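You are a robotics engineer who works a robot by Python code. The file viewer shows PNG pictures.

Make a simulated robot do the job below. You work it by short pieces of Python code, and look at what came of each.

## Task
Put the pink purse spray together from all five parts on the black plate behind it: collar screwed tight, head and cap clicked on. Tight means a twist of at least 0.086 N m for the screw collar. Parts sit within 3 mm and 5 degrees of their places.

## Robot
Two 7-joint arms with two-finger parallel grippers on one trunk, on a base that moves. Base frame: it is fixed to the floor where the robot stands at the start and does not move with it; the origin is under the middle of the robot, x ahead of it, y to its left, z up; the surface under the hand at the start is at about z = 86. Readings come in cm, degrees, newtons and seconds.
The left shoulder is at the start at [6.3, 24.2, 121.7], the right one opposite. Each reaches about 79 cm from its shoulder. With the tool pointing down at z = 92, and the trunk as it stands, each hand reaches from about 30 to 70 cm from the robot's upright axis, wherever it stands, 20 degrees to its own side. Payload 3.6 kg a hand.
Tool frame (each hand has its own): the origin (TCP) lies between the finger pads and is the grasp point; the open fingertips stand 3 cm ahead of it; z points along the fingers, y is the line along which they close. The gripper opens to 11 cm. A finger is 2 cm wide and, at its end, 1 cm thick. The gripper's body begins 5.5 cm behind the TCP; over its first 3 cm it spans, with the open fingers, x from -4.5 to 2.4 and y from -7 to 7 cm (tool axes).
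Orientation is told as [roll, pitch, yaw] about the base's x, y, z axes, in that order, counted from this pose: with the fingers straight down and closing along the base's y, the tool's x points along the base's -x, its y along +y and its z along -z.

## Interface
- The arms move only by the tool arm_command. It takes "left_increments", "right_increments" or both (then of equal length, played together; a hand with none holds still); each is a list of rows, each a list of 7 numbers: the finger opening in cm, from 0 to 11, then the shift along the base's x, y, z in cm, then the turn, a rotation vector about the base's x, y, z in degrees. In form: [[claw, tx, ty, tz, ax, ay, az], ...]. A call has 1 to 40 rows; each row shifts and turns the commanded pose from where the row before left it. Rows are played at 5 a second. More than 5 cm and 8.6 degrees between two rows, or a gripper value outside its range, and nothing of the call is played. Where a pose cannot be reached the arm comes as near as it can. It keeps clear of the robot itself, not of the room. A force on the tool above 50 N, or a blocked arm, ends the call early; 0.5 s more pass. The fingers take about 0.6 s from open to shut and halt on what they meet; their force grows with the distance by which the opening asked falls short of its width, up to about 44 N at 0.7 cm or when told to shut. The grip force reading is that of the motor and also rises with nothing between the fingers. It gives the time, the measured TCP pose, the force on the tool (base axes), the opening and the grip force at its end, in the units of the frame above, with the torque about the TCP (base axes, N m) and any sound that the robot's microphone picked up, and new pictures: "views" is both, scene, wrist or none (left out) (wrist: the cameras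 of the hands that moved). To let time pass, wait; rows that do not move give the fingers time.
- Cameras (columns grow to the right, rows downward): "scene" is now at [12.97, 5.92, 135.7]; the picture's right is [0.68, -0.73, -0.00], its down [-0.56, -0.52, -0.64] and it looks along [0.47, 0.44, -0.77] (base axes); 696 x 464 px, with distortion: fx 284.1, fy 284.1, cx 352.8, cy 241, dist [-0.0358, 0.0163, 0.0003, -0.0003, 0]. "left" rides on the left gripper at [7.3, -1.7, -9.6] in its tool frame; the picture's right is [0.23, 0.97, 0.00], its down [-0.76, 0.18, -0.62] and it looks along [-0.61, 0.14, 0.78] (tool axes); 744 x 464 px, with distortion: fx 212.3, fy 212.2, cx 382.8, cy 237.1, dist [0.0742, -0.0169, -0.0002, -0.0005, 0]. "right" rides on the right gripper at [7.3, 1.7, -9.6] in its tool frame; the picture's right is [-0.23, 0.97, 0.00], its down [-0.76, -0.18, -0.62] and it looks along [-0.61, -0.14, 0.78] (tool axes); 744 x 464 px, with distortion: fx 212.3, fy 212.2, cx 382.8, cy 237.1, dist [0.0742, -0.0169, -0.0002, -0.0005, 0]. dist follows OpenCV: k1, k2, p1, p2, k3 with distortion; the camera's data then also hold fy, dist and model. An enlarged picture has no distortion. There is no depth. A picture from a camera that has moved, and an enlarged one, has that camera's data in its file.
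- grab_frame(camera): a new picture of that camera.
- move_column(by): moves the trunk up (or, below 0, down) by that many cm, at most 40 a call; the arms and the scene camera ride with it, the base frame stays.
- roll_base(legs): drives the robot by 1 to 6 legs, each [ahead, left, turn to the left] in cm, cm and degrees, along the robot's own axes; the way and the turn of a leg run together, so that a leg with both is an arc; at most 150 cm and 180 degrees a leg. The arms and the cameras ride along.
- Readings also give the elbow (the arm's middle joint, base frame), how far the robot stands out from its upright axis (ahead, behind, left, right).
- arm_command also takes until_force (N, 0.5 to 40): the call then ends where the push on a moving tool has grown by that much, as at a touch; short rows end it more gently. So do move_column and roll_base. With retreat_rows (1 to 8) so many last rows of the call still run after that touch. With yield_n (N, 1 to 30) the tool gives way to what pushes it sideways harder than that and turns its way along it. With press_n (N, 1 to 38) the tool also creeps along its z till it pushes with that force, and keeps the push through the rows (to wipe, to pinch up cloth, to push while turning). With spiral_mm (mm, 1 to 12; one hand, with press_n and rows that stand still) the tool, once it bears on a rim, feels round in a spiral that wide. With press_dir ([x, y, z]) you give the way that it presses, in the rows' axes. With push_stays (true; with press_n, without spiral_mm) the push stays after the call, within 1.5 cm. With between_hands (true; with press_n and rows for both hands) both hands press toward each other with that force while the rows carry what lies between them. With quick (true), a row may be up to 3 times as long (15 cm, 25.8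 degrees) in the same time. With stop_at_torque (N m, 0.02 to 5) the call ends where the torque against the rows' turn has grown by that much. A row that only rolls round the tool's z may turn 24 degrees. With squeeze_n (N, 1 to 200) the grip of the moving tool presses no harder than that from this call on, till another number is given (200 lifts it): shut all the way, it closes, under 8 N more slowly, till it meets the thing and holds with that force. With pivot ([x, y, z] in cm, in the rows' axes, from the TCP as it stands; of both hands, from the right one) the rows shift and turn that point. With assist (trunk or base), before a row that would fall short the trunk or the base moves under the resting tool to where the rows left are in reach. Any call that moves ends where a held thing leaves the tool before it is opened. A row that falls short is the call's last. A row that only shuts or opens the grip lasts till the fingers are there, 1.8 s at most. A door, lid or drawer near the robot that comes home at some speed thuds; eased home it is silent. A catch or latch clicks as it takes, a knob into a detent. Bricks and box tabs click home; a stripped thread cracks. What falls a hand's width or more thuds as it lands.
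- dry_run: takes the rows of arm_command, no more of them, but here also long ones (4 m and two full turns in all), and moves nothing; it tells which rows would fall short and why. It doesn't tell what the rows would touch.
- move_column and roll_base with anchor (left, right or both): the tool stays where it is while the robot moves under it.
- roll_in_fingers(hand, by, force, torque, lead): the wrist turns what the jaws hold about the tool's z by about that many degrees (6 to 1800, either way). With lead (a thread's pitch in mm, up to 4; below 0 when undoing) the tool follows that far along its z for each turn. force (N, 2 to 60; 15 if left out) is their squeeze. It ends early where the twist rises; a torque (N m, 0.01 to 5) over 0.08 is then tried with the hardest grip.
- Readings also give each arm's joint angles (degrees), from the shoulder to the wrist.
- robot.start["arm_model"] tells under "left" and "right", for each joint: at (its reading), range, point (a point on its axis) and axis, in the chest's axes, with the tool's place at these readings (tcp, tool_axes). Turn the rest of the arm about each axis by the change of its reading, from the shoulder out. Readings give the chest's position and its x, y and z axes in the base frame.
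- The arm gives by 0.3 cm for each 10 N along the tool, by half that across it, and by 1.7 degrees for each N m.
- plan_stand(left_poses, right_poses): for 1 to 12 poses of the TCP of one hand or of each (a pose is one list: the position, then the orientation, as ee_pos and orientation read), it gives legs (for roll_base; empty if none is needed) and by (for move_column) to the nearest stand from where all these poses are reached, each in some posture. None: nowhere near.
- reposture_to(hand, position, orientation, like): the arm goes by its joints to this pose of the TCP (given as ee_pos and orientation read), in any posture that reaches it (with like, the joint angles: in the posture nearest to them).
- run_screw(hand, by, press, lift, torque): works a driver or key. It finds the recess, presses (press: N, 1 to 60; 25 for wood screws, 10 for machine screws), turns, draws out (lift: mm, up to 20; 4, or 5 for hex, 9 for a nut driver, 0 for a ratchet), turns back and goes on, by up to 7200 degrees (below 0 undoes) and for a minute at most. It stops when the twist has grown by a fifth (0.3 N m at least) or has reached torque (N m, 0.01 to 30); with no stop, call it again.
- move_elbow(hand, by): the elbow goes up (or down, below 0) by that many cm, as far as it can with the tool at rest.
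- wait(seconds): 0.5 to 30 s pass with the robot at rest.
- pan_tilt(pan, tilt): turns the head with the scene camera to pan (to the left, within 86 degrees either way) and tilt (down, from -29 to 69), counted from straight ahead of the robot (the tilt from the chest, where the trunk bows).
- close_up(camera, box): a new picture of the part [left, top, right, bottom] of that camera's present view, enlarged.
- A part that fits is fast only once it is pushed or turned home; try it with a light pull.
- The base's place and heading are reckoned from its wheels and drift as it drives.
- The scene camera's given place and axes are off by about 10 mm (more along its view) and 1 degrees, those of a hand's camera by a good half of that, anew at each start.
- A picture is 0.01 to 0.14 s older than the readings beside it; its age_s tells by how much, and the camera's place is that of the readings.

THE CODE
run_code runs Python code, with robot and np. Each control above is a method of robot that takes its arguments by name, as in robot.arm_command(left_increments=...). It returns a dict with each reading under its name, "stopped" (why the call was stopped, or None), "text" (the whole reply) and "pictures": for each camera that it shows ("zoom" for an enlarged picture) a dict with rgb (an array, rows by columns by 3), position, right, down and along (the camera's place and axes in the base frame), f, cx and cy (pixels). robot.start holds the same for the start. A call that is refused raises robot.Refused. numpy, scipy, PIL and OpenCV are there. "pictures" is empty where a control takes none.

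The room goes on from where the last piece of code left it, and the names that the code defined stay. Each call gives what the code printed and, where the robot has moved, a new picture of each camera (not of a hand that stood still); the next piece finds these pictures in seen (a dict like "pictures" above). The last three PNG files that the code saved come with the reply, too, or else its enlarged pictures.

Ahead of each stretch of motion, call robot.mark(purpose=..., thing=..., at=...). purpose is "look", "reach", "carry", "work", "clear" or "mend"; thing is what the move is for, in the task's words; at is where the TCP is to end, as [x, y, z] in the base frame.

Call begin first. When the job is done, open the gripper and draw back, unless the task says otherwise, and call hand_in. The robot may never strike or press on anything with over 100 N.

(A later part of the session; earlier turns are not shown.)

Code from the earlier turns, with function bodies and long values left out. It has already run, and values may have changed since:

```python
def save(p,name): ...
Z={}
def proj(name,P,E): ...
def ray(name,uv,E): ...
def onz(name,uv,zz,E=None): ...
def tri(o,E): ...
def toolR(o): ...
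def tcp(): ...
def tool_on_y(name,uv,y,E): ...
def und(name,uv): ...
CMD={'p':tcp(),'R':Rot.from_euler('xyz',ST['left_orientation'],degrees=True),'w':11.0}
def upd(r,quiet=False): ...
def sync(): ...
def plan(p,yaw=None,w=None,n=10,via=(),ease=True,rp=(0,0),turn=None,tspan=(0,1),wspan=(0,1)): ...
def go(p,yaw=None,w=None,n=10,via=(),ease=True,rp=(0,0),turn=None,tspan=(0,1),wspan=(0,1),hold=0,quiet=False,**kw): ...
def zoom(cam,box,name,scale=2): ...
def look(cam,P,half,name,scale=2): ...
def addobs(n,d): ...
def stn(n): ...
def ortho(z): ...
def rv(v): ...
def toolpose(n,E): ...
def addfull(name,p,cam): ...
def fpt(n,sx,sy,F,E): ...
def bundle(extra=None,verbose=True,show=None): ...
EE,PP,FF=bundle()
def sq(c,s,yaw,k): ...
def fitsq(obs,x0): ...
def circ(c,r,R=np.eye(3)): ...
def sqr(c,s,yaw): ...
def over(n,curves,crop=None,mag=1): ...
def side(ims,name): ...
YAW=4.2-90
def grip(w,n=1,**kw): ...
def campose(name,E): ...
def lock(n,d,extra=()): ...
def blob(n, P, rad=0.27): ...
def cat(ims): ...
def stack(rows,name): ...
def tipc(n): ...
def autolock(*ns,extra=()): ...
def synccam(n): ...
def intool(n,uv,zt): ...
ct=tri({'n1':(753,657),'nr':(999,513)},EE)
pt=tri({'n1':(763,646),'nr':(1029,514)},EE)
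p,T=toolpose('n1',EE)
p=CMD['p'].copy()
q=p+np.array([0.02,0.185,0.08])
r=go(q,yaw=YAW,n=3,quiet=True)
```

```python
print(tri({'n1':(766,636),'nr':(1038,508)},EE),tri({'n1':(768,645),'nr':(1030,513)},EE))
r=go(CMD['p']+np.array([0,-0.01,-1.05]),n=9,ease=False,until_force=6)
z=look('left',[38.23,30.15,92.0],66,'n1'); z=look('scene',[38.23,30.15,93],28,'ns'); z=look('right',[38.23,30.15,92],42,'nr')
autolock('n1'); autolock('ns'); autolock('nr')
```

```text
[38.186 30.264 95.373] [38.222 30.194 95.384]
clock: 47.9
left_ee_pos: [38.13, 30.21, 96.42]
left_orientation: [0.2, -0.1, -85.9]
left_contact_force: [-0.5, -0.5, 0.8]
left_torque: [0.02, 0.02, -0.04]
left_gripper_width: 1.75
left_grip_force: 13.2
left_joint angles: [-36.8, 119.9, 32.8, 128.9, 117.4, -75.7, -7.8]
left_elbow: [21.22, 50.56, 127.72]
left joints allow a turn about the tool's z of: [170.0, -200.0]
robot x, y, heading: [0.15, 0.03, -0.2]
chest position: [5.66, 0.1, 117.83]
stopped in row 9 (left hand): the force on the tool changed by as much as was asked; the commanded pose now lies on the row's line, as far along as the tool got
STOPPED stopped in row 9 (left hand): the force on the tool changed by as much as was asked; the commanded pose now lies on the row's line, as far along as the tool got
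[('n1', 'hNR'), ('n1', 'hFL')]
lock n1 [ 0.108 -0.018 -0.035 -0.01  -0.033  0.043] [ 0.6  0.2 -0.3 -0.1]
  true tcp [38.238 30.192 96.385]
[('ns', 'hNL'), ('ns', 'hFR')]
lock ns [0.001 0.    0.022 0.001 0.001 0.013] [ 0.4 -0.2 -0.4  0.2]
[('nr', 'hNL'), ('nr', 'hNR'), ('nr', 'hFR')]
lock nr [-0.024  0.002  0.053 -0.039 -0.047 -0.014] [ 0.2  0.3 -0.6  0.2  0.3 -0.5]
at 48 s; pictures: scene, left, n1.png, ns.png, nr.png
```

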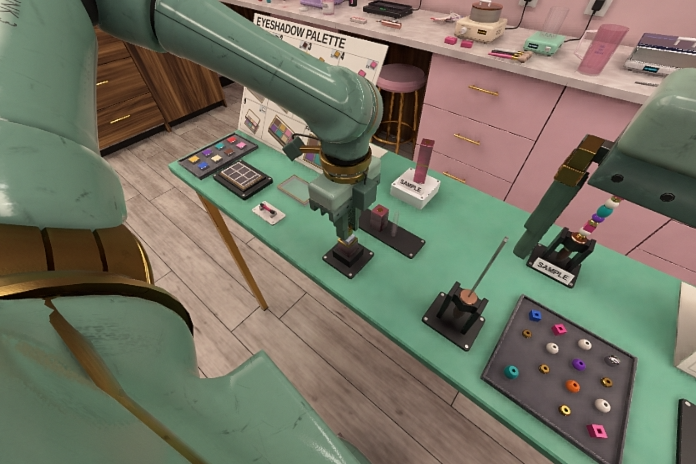

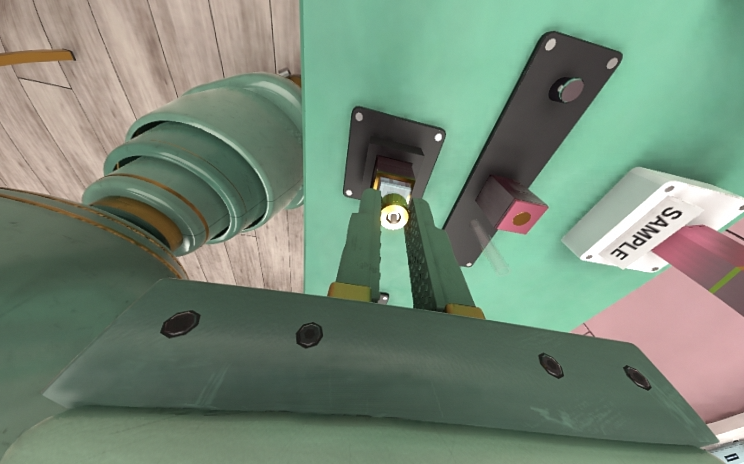

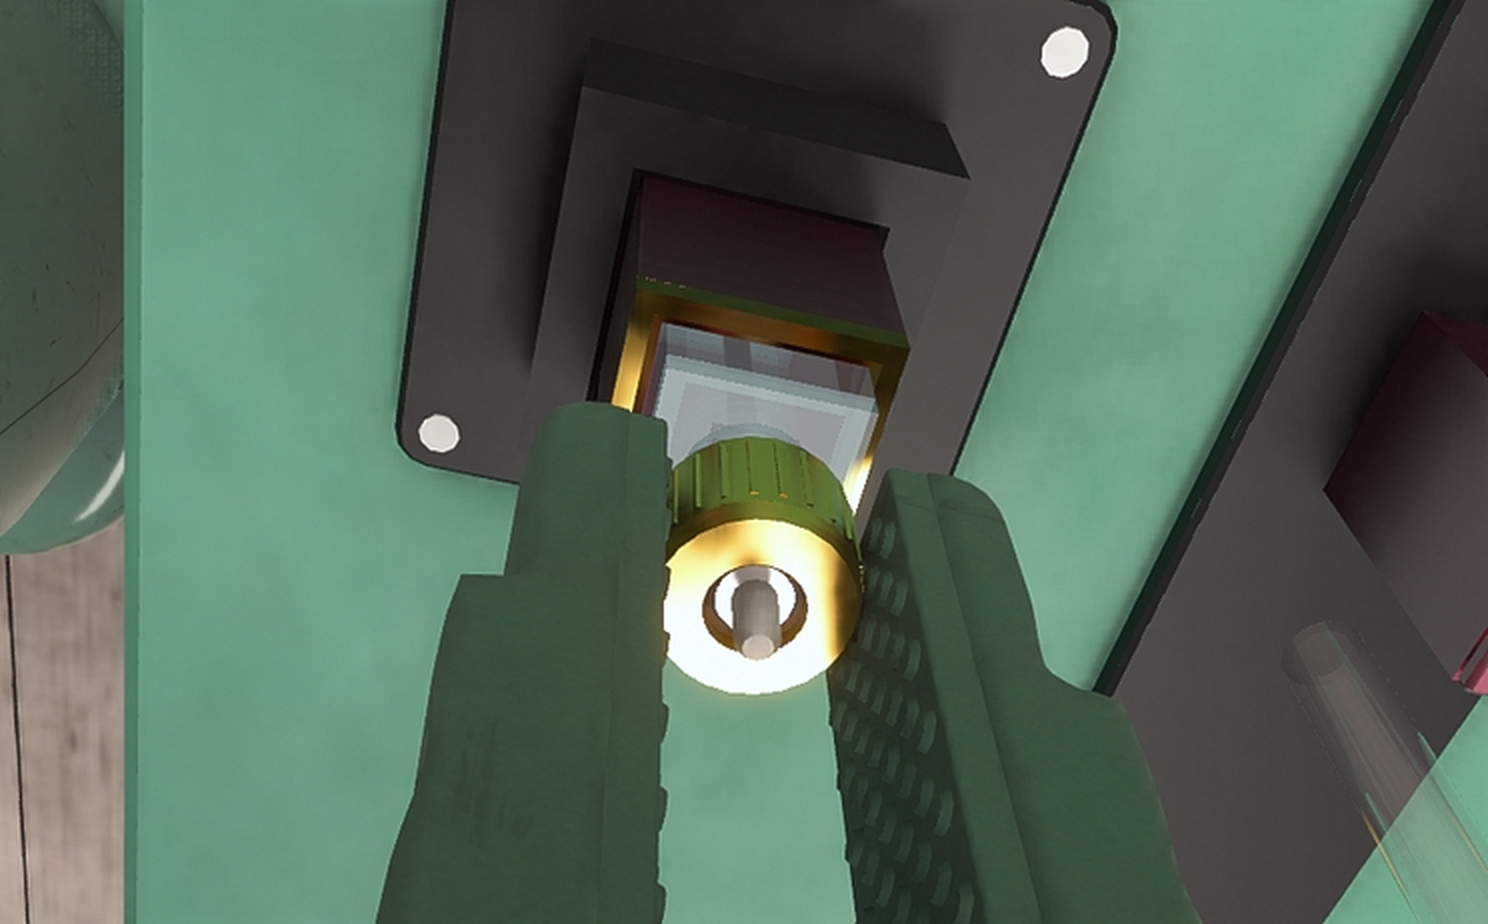

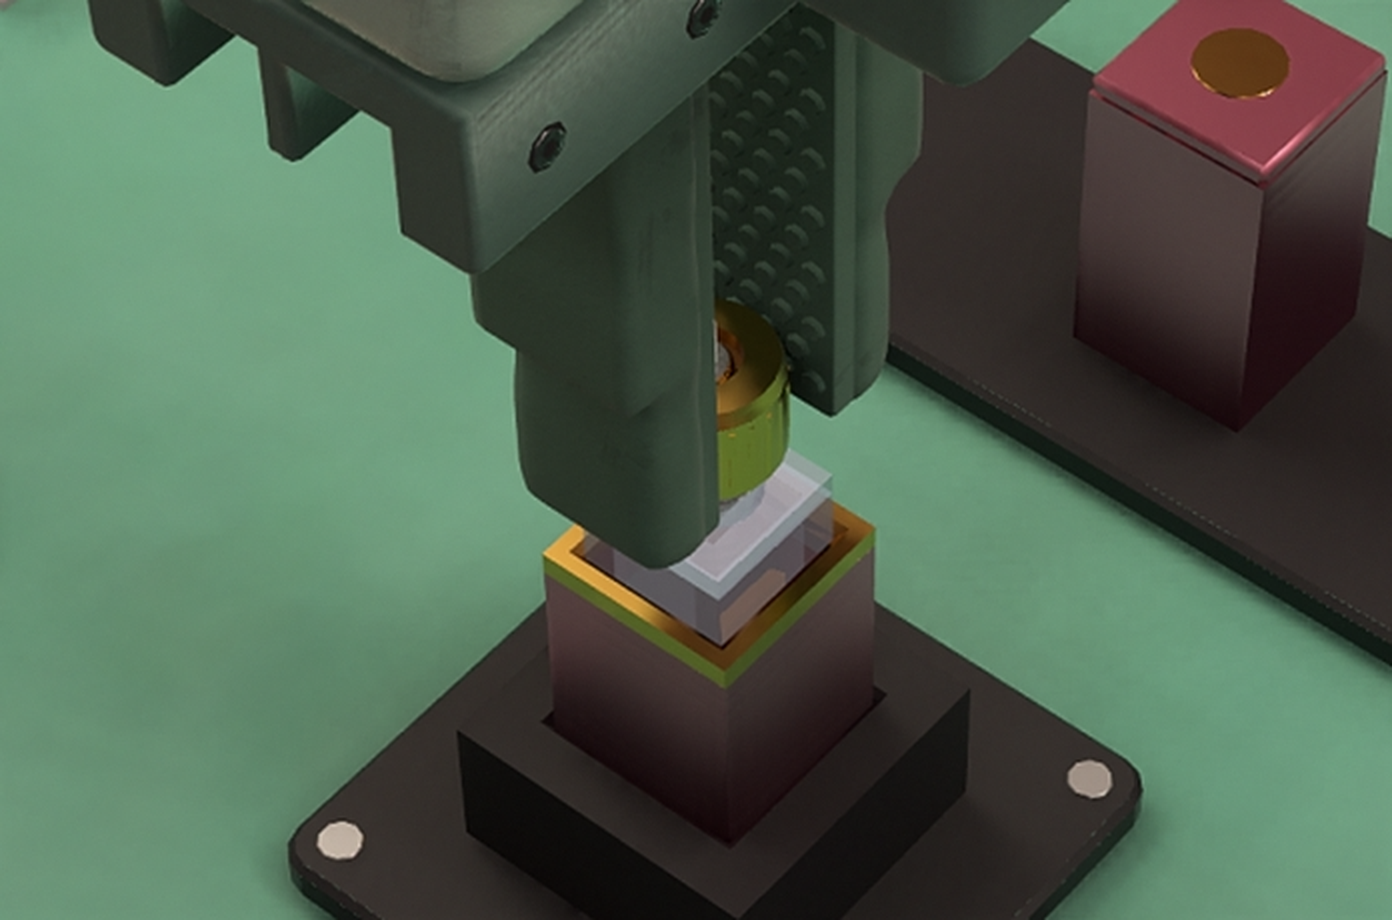

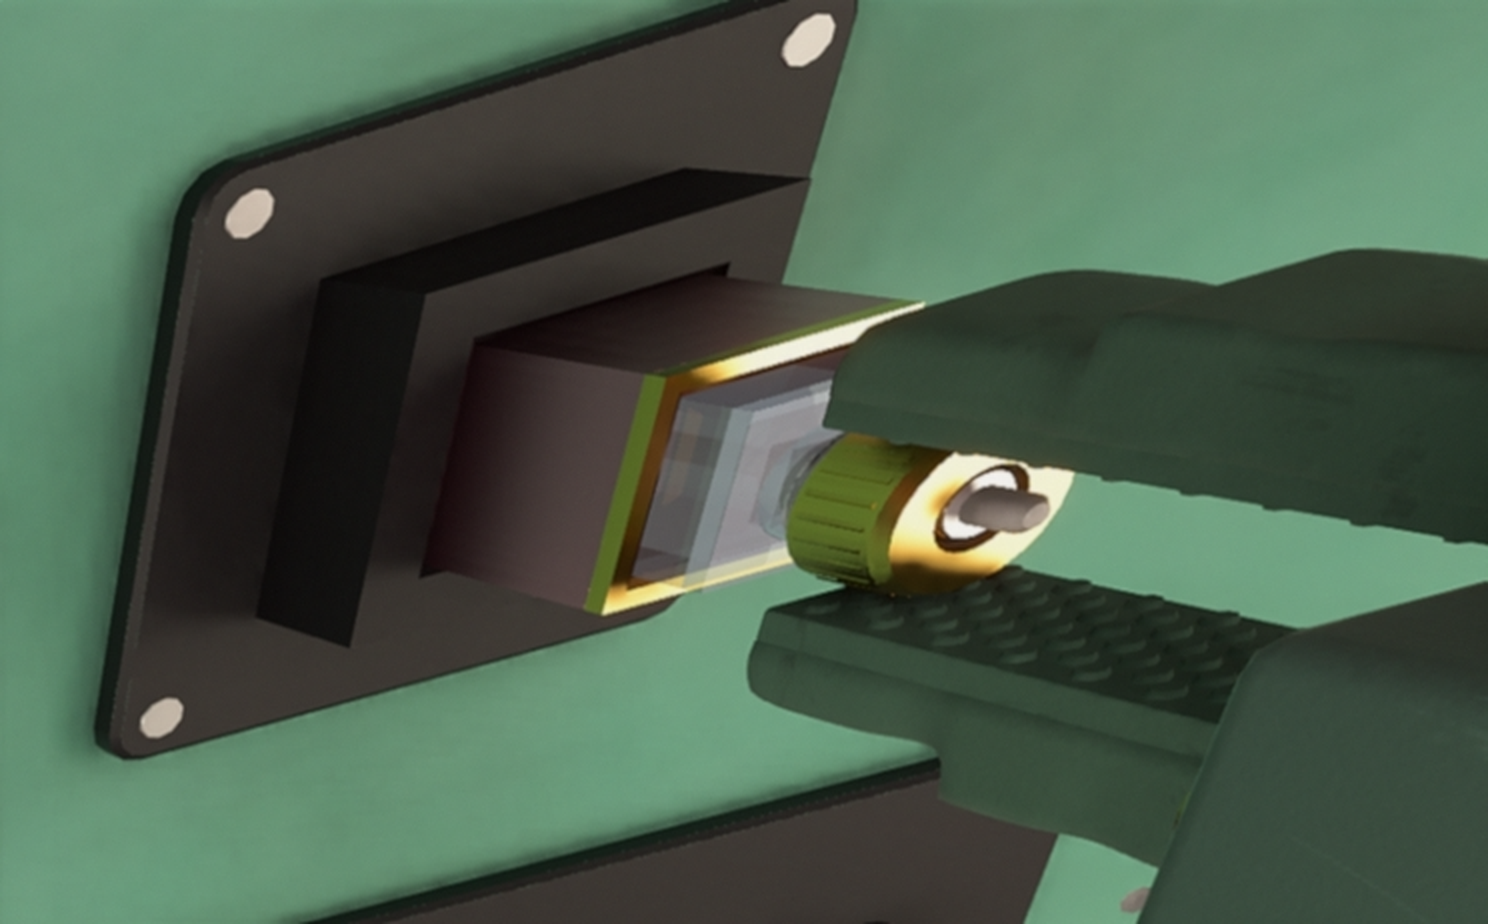

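```python
c0=tri({'n1':(755,608),'nr':(982,507)},EE); print(c0,tri({'n1':(757,647),'nr':(1035,515)},EE))
synccam('n1')
robot.mark(purpose='work',thing='screw collar',at=[38.23,30.19,95.9])
rows=[[0,0,0,0,0,0,-a] for a in (6,12,15,15,15,15,12)]
print(robot.dry_run(left_increments=rows)['text'])
r=robot.arm_command(left_increments=rows,press_n=3,stop_at_torque=0.1); upd(r)
z=look('left',[38.23,30.15,92.0],66,'p1'); z=look('scene',[38.23,30.15,93],28,'ps'); z=look('right',[38.23,30.15,92],42,'pr')
autolock('p1'); autolock('ps'); autolock('pr')
```

```text
[38.242 30.221 94.787] [38.226 30.249 95.393]
every row is in reach
clock: 49.7
left_ee_pos: [38.18, 30.17, 96.29]
left_orientation: [0.0, 0.0, -176.0]
left_contact_force: [-0.3, -1.4, 3.1]
left_torque: [-0.03, 0.0, 0.03]
left_gripper_width: 1.75
left_grip_force: 12.9
left_joint angles: [-43.2, 116.2, 41.0, 128.8, 117.5, -82.2, -95.1]
left_elbow: [21.3, 51.16, 125.2]
left joints allow a turn about the tool's z of: [80.0, -290.0]
robot x, y, heading: [0.15, 0.03, -0.2]
chest position: [5.66, 0.01, 117.78]
[('p1', 'hFR')]
lock p1 [ 0.025  0.023 -0.011  0.009 -0.007  0.005] [-0.  -0.1]
  true tcp [38.205 30.193 96.279]
[('ps', 'hNL'), ('ps', 'hFR')]
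lock ps [ 0.002 -0.001  0.027  0.005  0.004  0.007] [ 0.5 -0.1 -0.5  0.1]
[('pr', 'hNL'), ('pr', 'hNR'), ('pr', 'hFR'), ('pr', 'pNL')]
lock pr [-0.038  0.015  0.097 -0.062  0.048 -0.086] [ 0.3  1.3 -0.4 -0.  -0.7 -0.6  0.5 -0.8]
at 50 s; pictures: scene, left, p1.png, ps.png, pr.png
```

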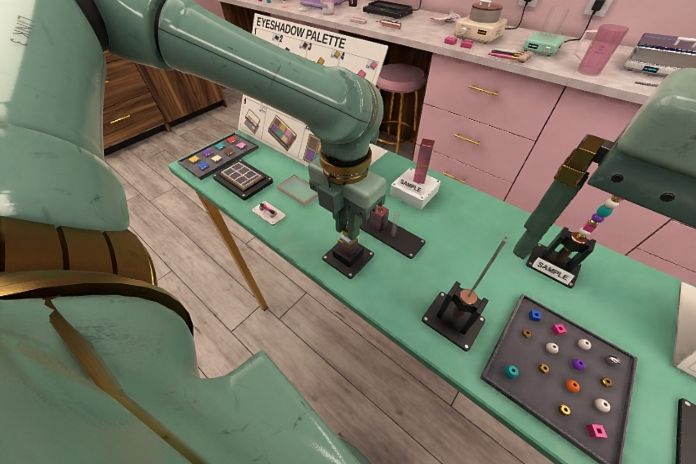

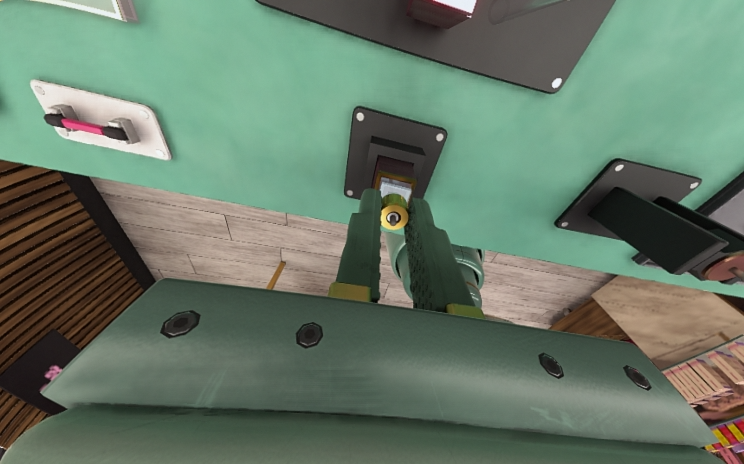

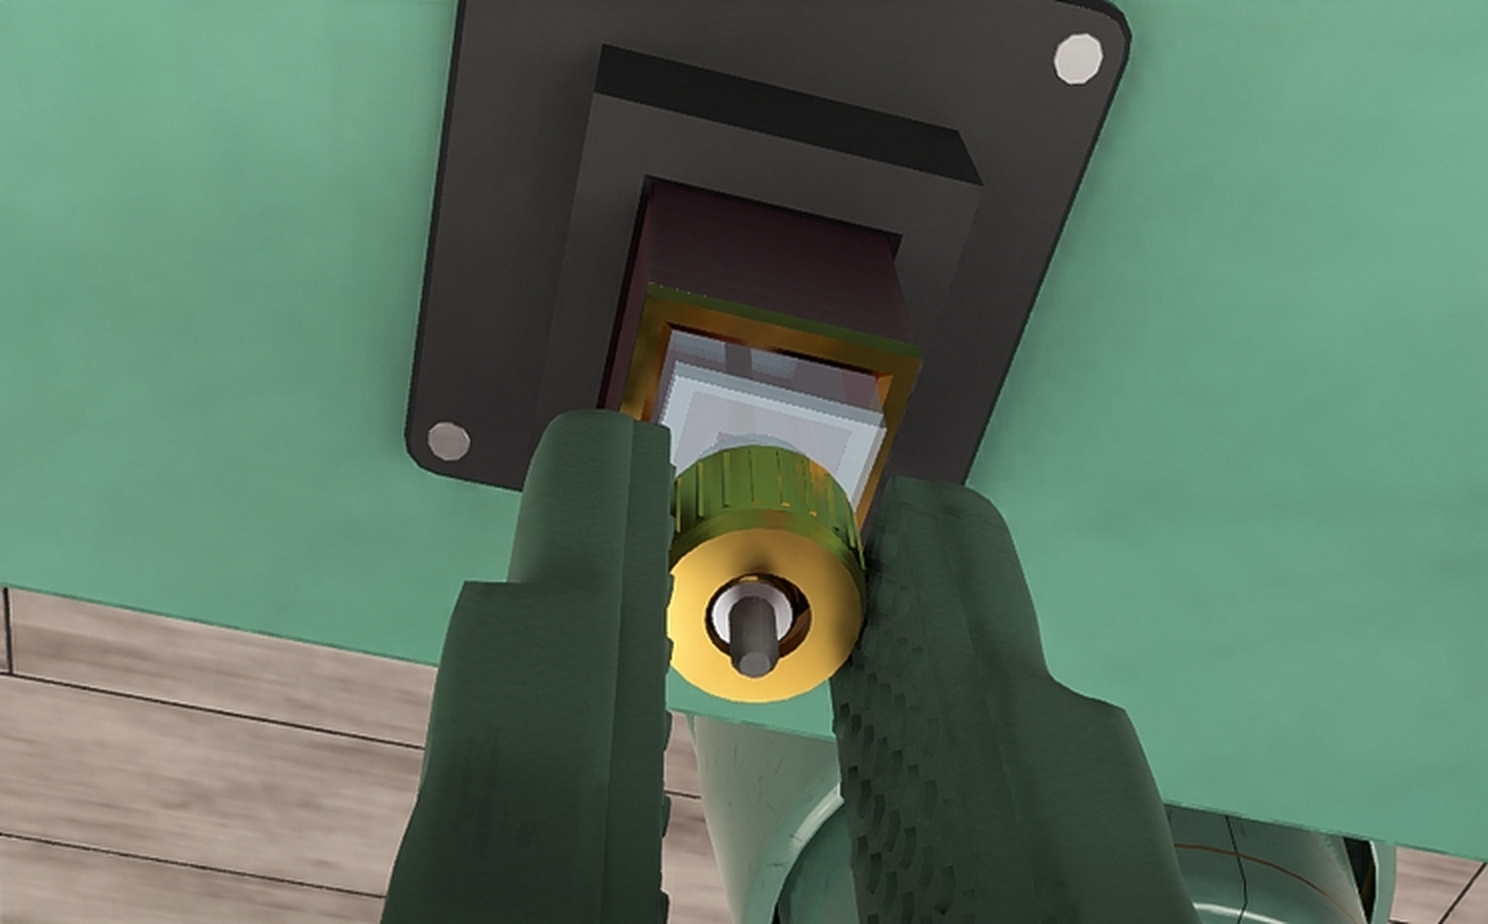

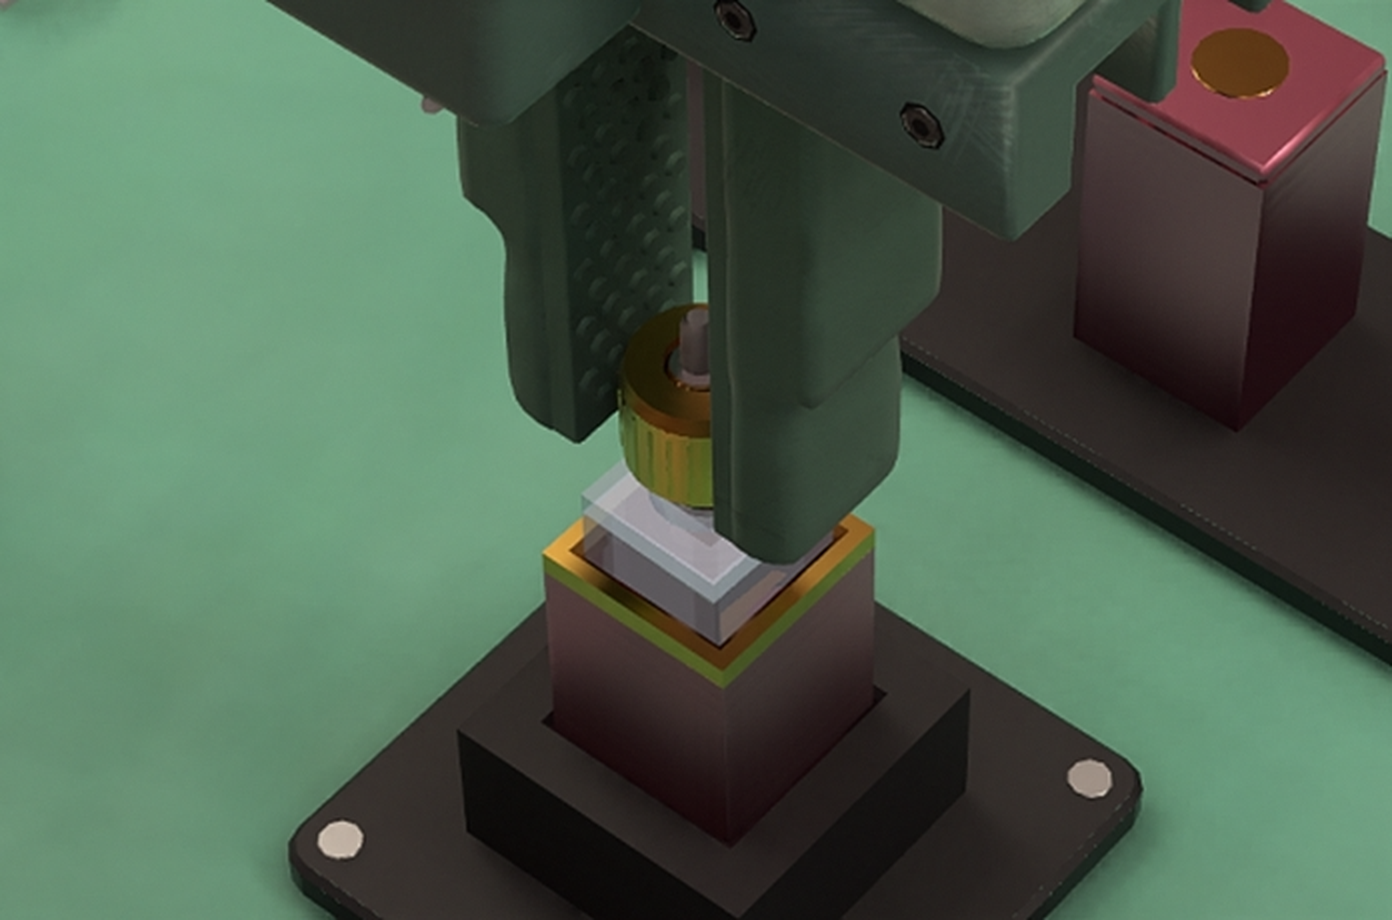

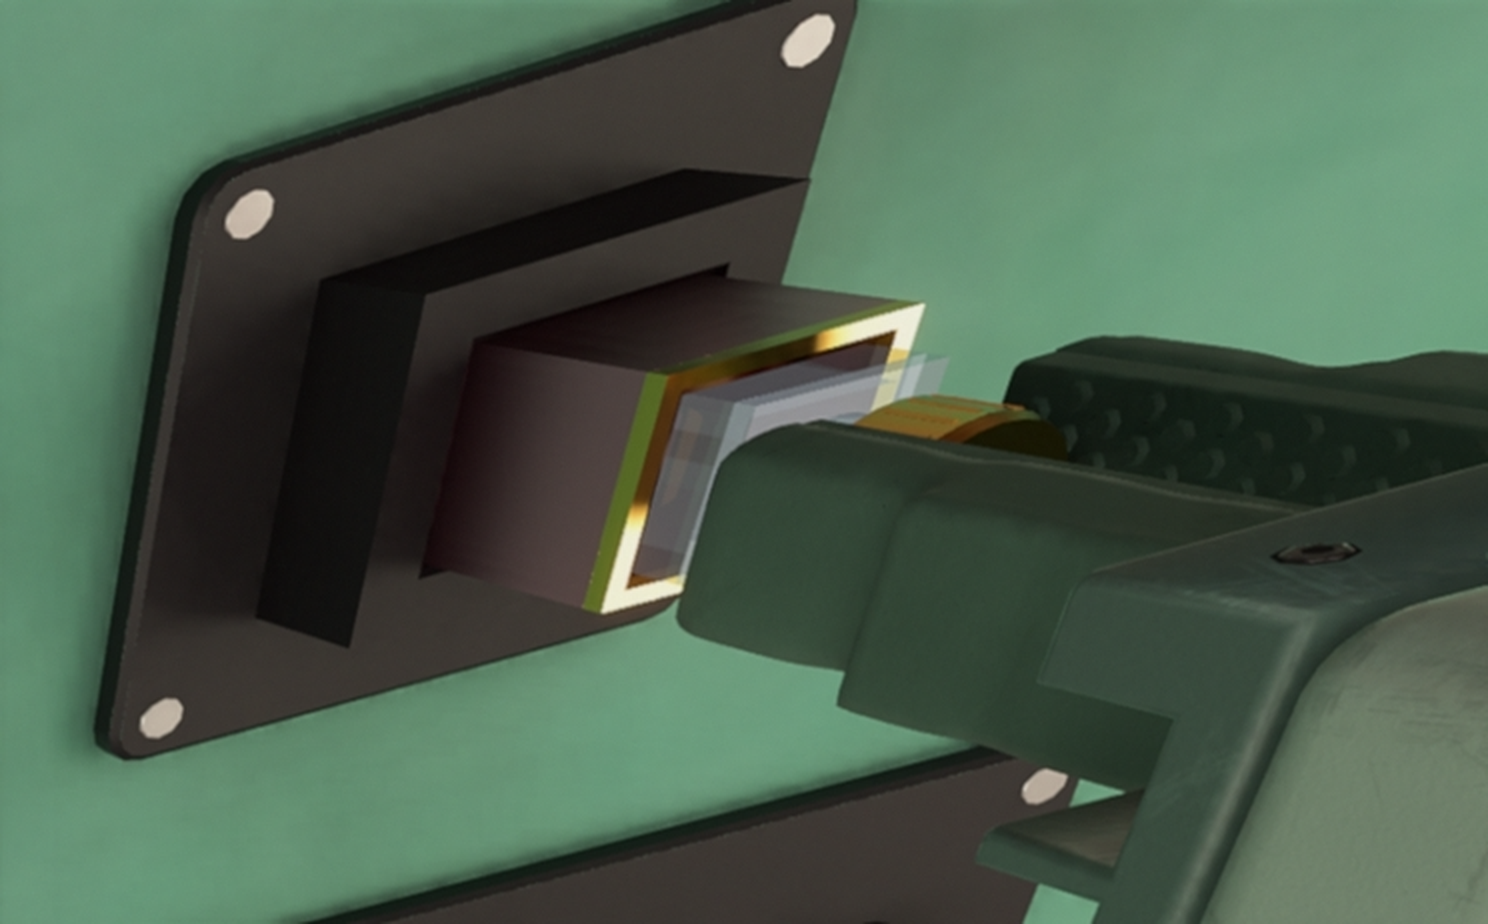

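```python
robot.mark(purpose='work',thing='screw collar',at=[38.21,30.19,95.8])
r=robot.roll_in_fingers(hand='left',by=1200,force=15,torque=0.13,lead=2); upd(r)
z=look('left',[38.23,30.15,92.0],66,'q1'); z=look('scene',[38.23,30.15,93],28,'qs'); z=look('right',[38.23,30.15,92],42,'qr')
autolock('q1'); autolock('qs'); autolock('qr')
```

```text
clock: 97.8
left_ee_pos: [38.28, 30.08, 96.43]
left_orientation: [-0.6, 0.0, -81.8]
left_contact_force: [-0.6, -0.5, 0.1]
left_mean force: [-0.72, 0.02, -0.01]
left_torque: [-0.02, 0.02, 0.0]
left_gripper_width: 2.8
left_grip_force: 0.0
left_joint angles: [-24.8, 140.2, 11.3, 128.4, 123.5, -49.4, -19.1]
left_elbow: [23.51, 43.69, 136.36]
robot x, y, heading: [0.15, 0.03, -0.2]
chest position: [5.7, 0.02, 117.78]
fingers rolled: 1044.0
strokes: 8
stopped: the twist at the wrist rose to the torque asked for
[('q1', 'hNR'), ('q1', 'hFR'), ('q1', 'hFL')]
lock q1 [ 0.011 -0.036  0.001 -0.018  0.013  0.048] [ 0.   0.5  0.2 -0.3 -0.2 -0.1]
  true tcp [38.291 30.044 96.431]
[('qs', 'hNL'), ('qs', 'hFR')]
lock qs [-0.001 -0.002  0.025  0.006 -0.003  0.009] [ 0.5 -0.1 -0.5  0.1]
[('qr', 'hNR'), ('qr', 'hFR')]
lock qr [-0.012  0.001  0.057 -0.054 -0.034 -0.046] [-0.3  0.4  0.3 -0.4]
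at 98 s; pictures: scene, left, q1.png, qs.png, qr.png
```

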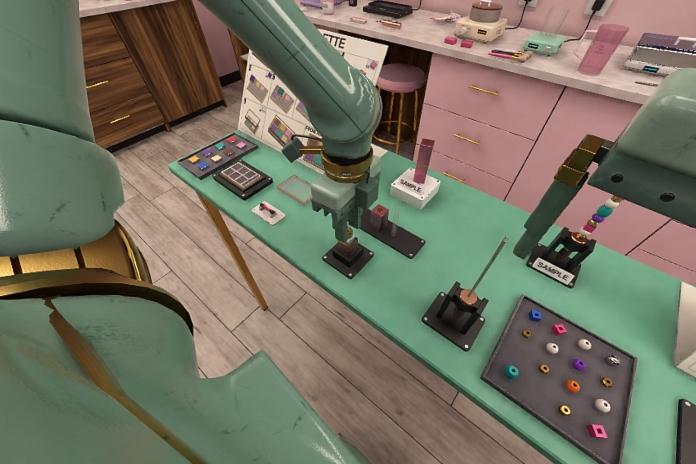

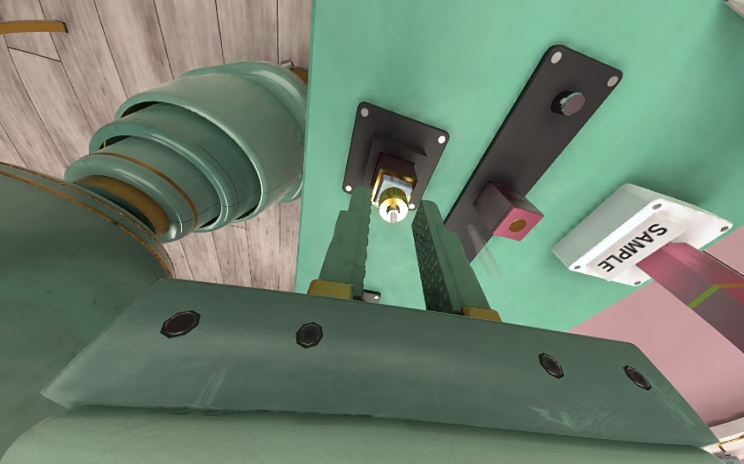

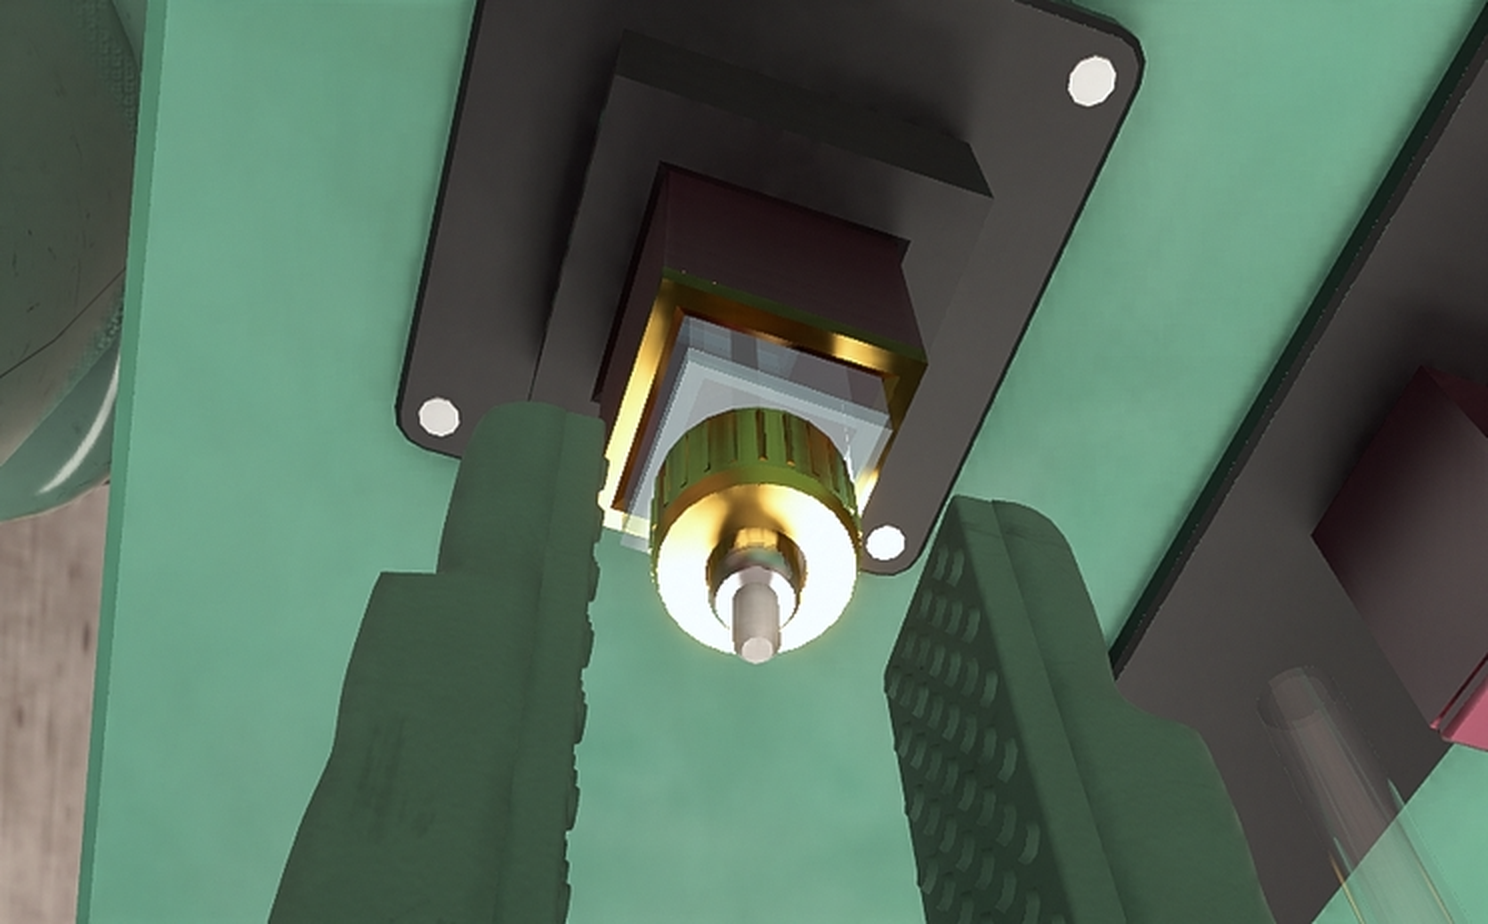

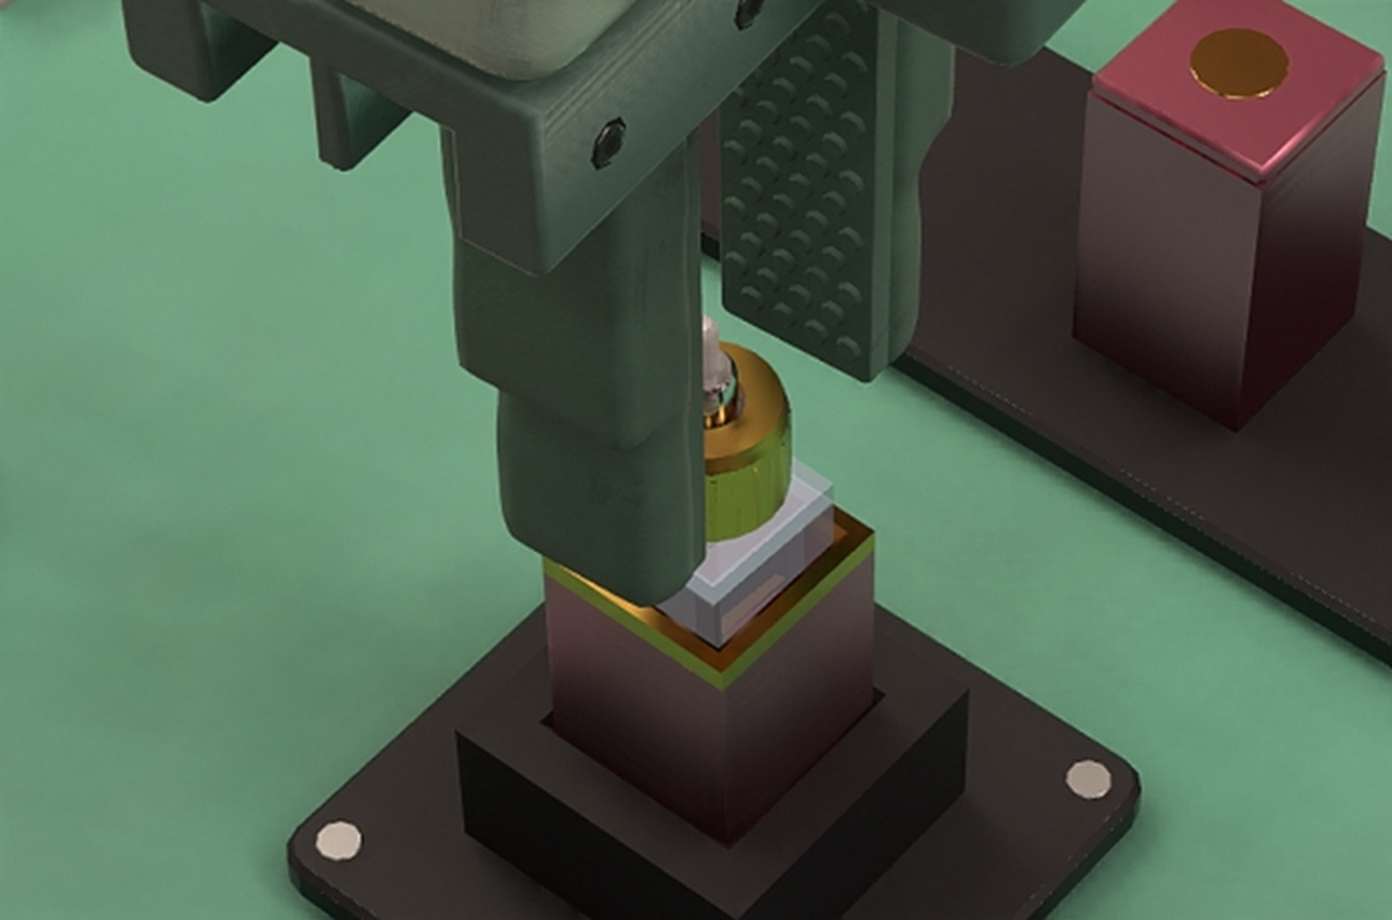

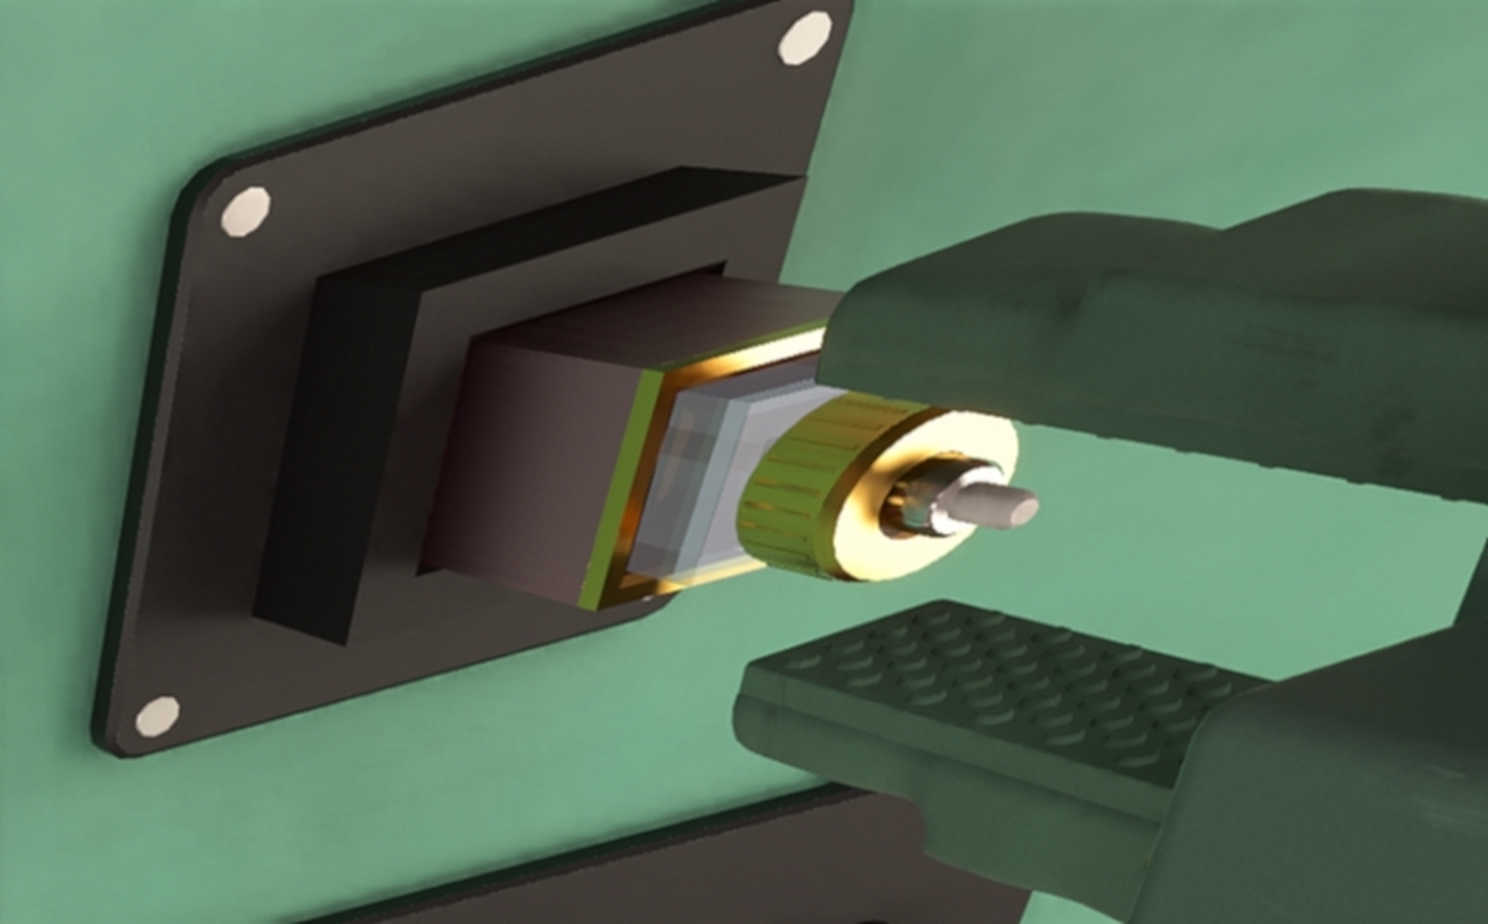

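```python
print('collar top',tri({'q1':(757,570),'qr':(926,493)},EE),'stem',tri({'q1':(756,650),'qr':(1025,513)},EE))
synccam('q1'); CMD['w']=2.8
args=dict(p=[47.645,38.457,89.85],yaw=4.2,w=2.6,n=17,via=[[38.4,30.15,98.6],[42,33.5,99.0],[46.6,37.6,95.5],[47.63,38.45,92.2]],tspan=(.05,.88))
rows,*_=plan(**args); print(np.abs(np.array(rows))[:,1:].max(0))
t=robot.dry_run(left_increments=rows)['text']; print(t)
if 'every row' in t:
    robot.mark(purpose='reach',thing='spray head',at=[47.645,38.457,89.85])
    r=go(**args)
    z=look('left',[47.645,38.457,88],66,'t1'); z=look('left',[41,33.4,87],60,'t2'); z=look('scene',[41,31,92],32,'ts')
```

```text
collar top [38.219 30.164 94.174] stem [38.198 30.161 95.408]
[1.439 1.325 1.411 0.049 0.037 7.801]
every row is in reach
clock: 101.6
left_ee_pos: [47.62, 38.46, 89.91]
left_orientation: [0.1, 0.2, 3.9]
left_contact_force: [-1.1, -0.9, -0.7]
left_torque: [0.0, -0.04, 0.01]
left_gripper_width: 2.51
left_grip_force: 0.0
left_joint angles: [-46.1, 134.1, 18.6, 98.9, 128.6, -53.5, 45.5]
left_elbow: [27.52, 45.92, 128.01]
left joints allow a turn about the tool's z of: [230.0, -140.0]
robot x, y, heading: [0.15, 0.03, -0.2]
chest position: [5.68, 0.03, 117.83]
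at 102 s; pictures: scene, left, t1.png, t2.png, ts.png
```

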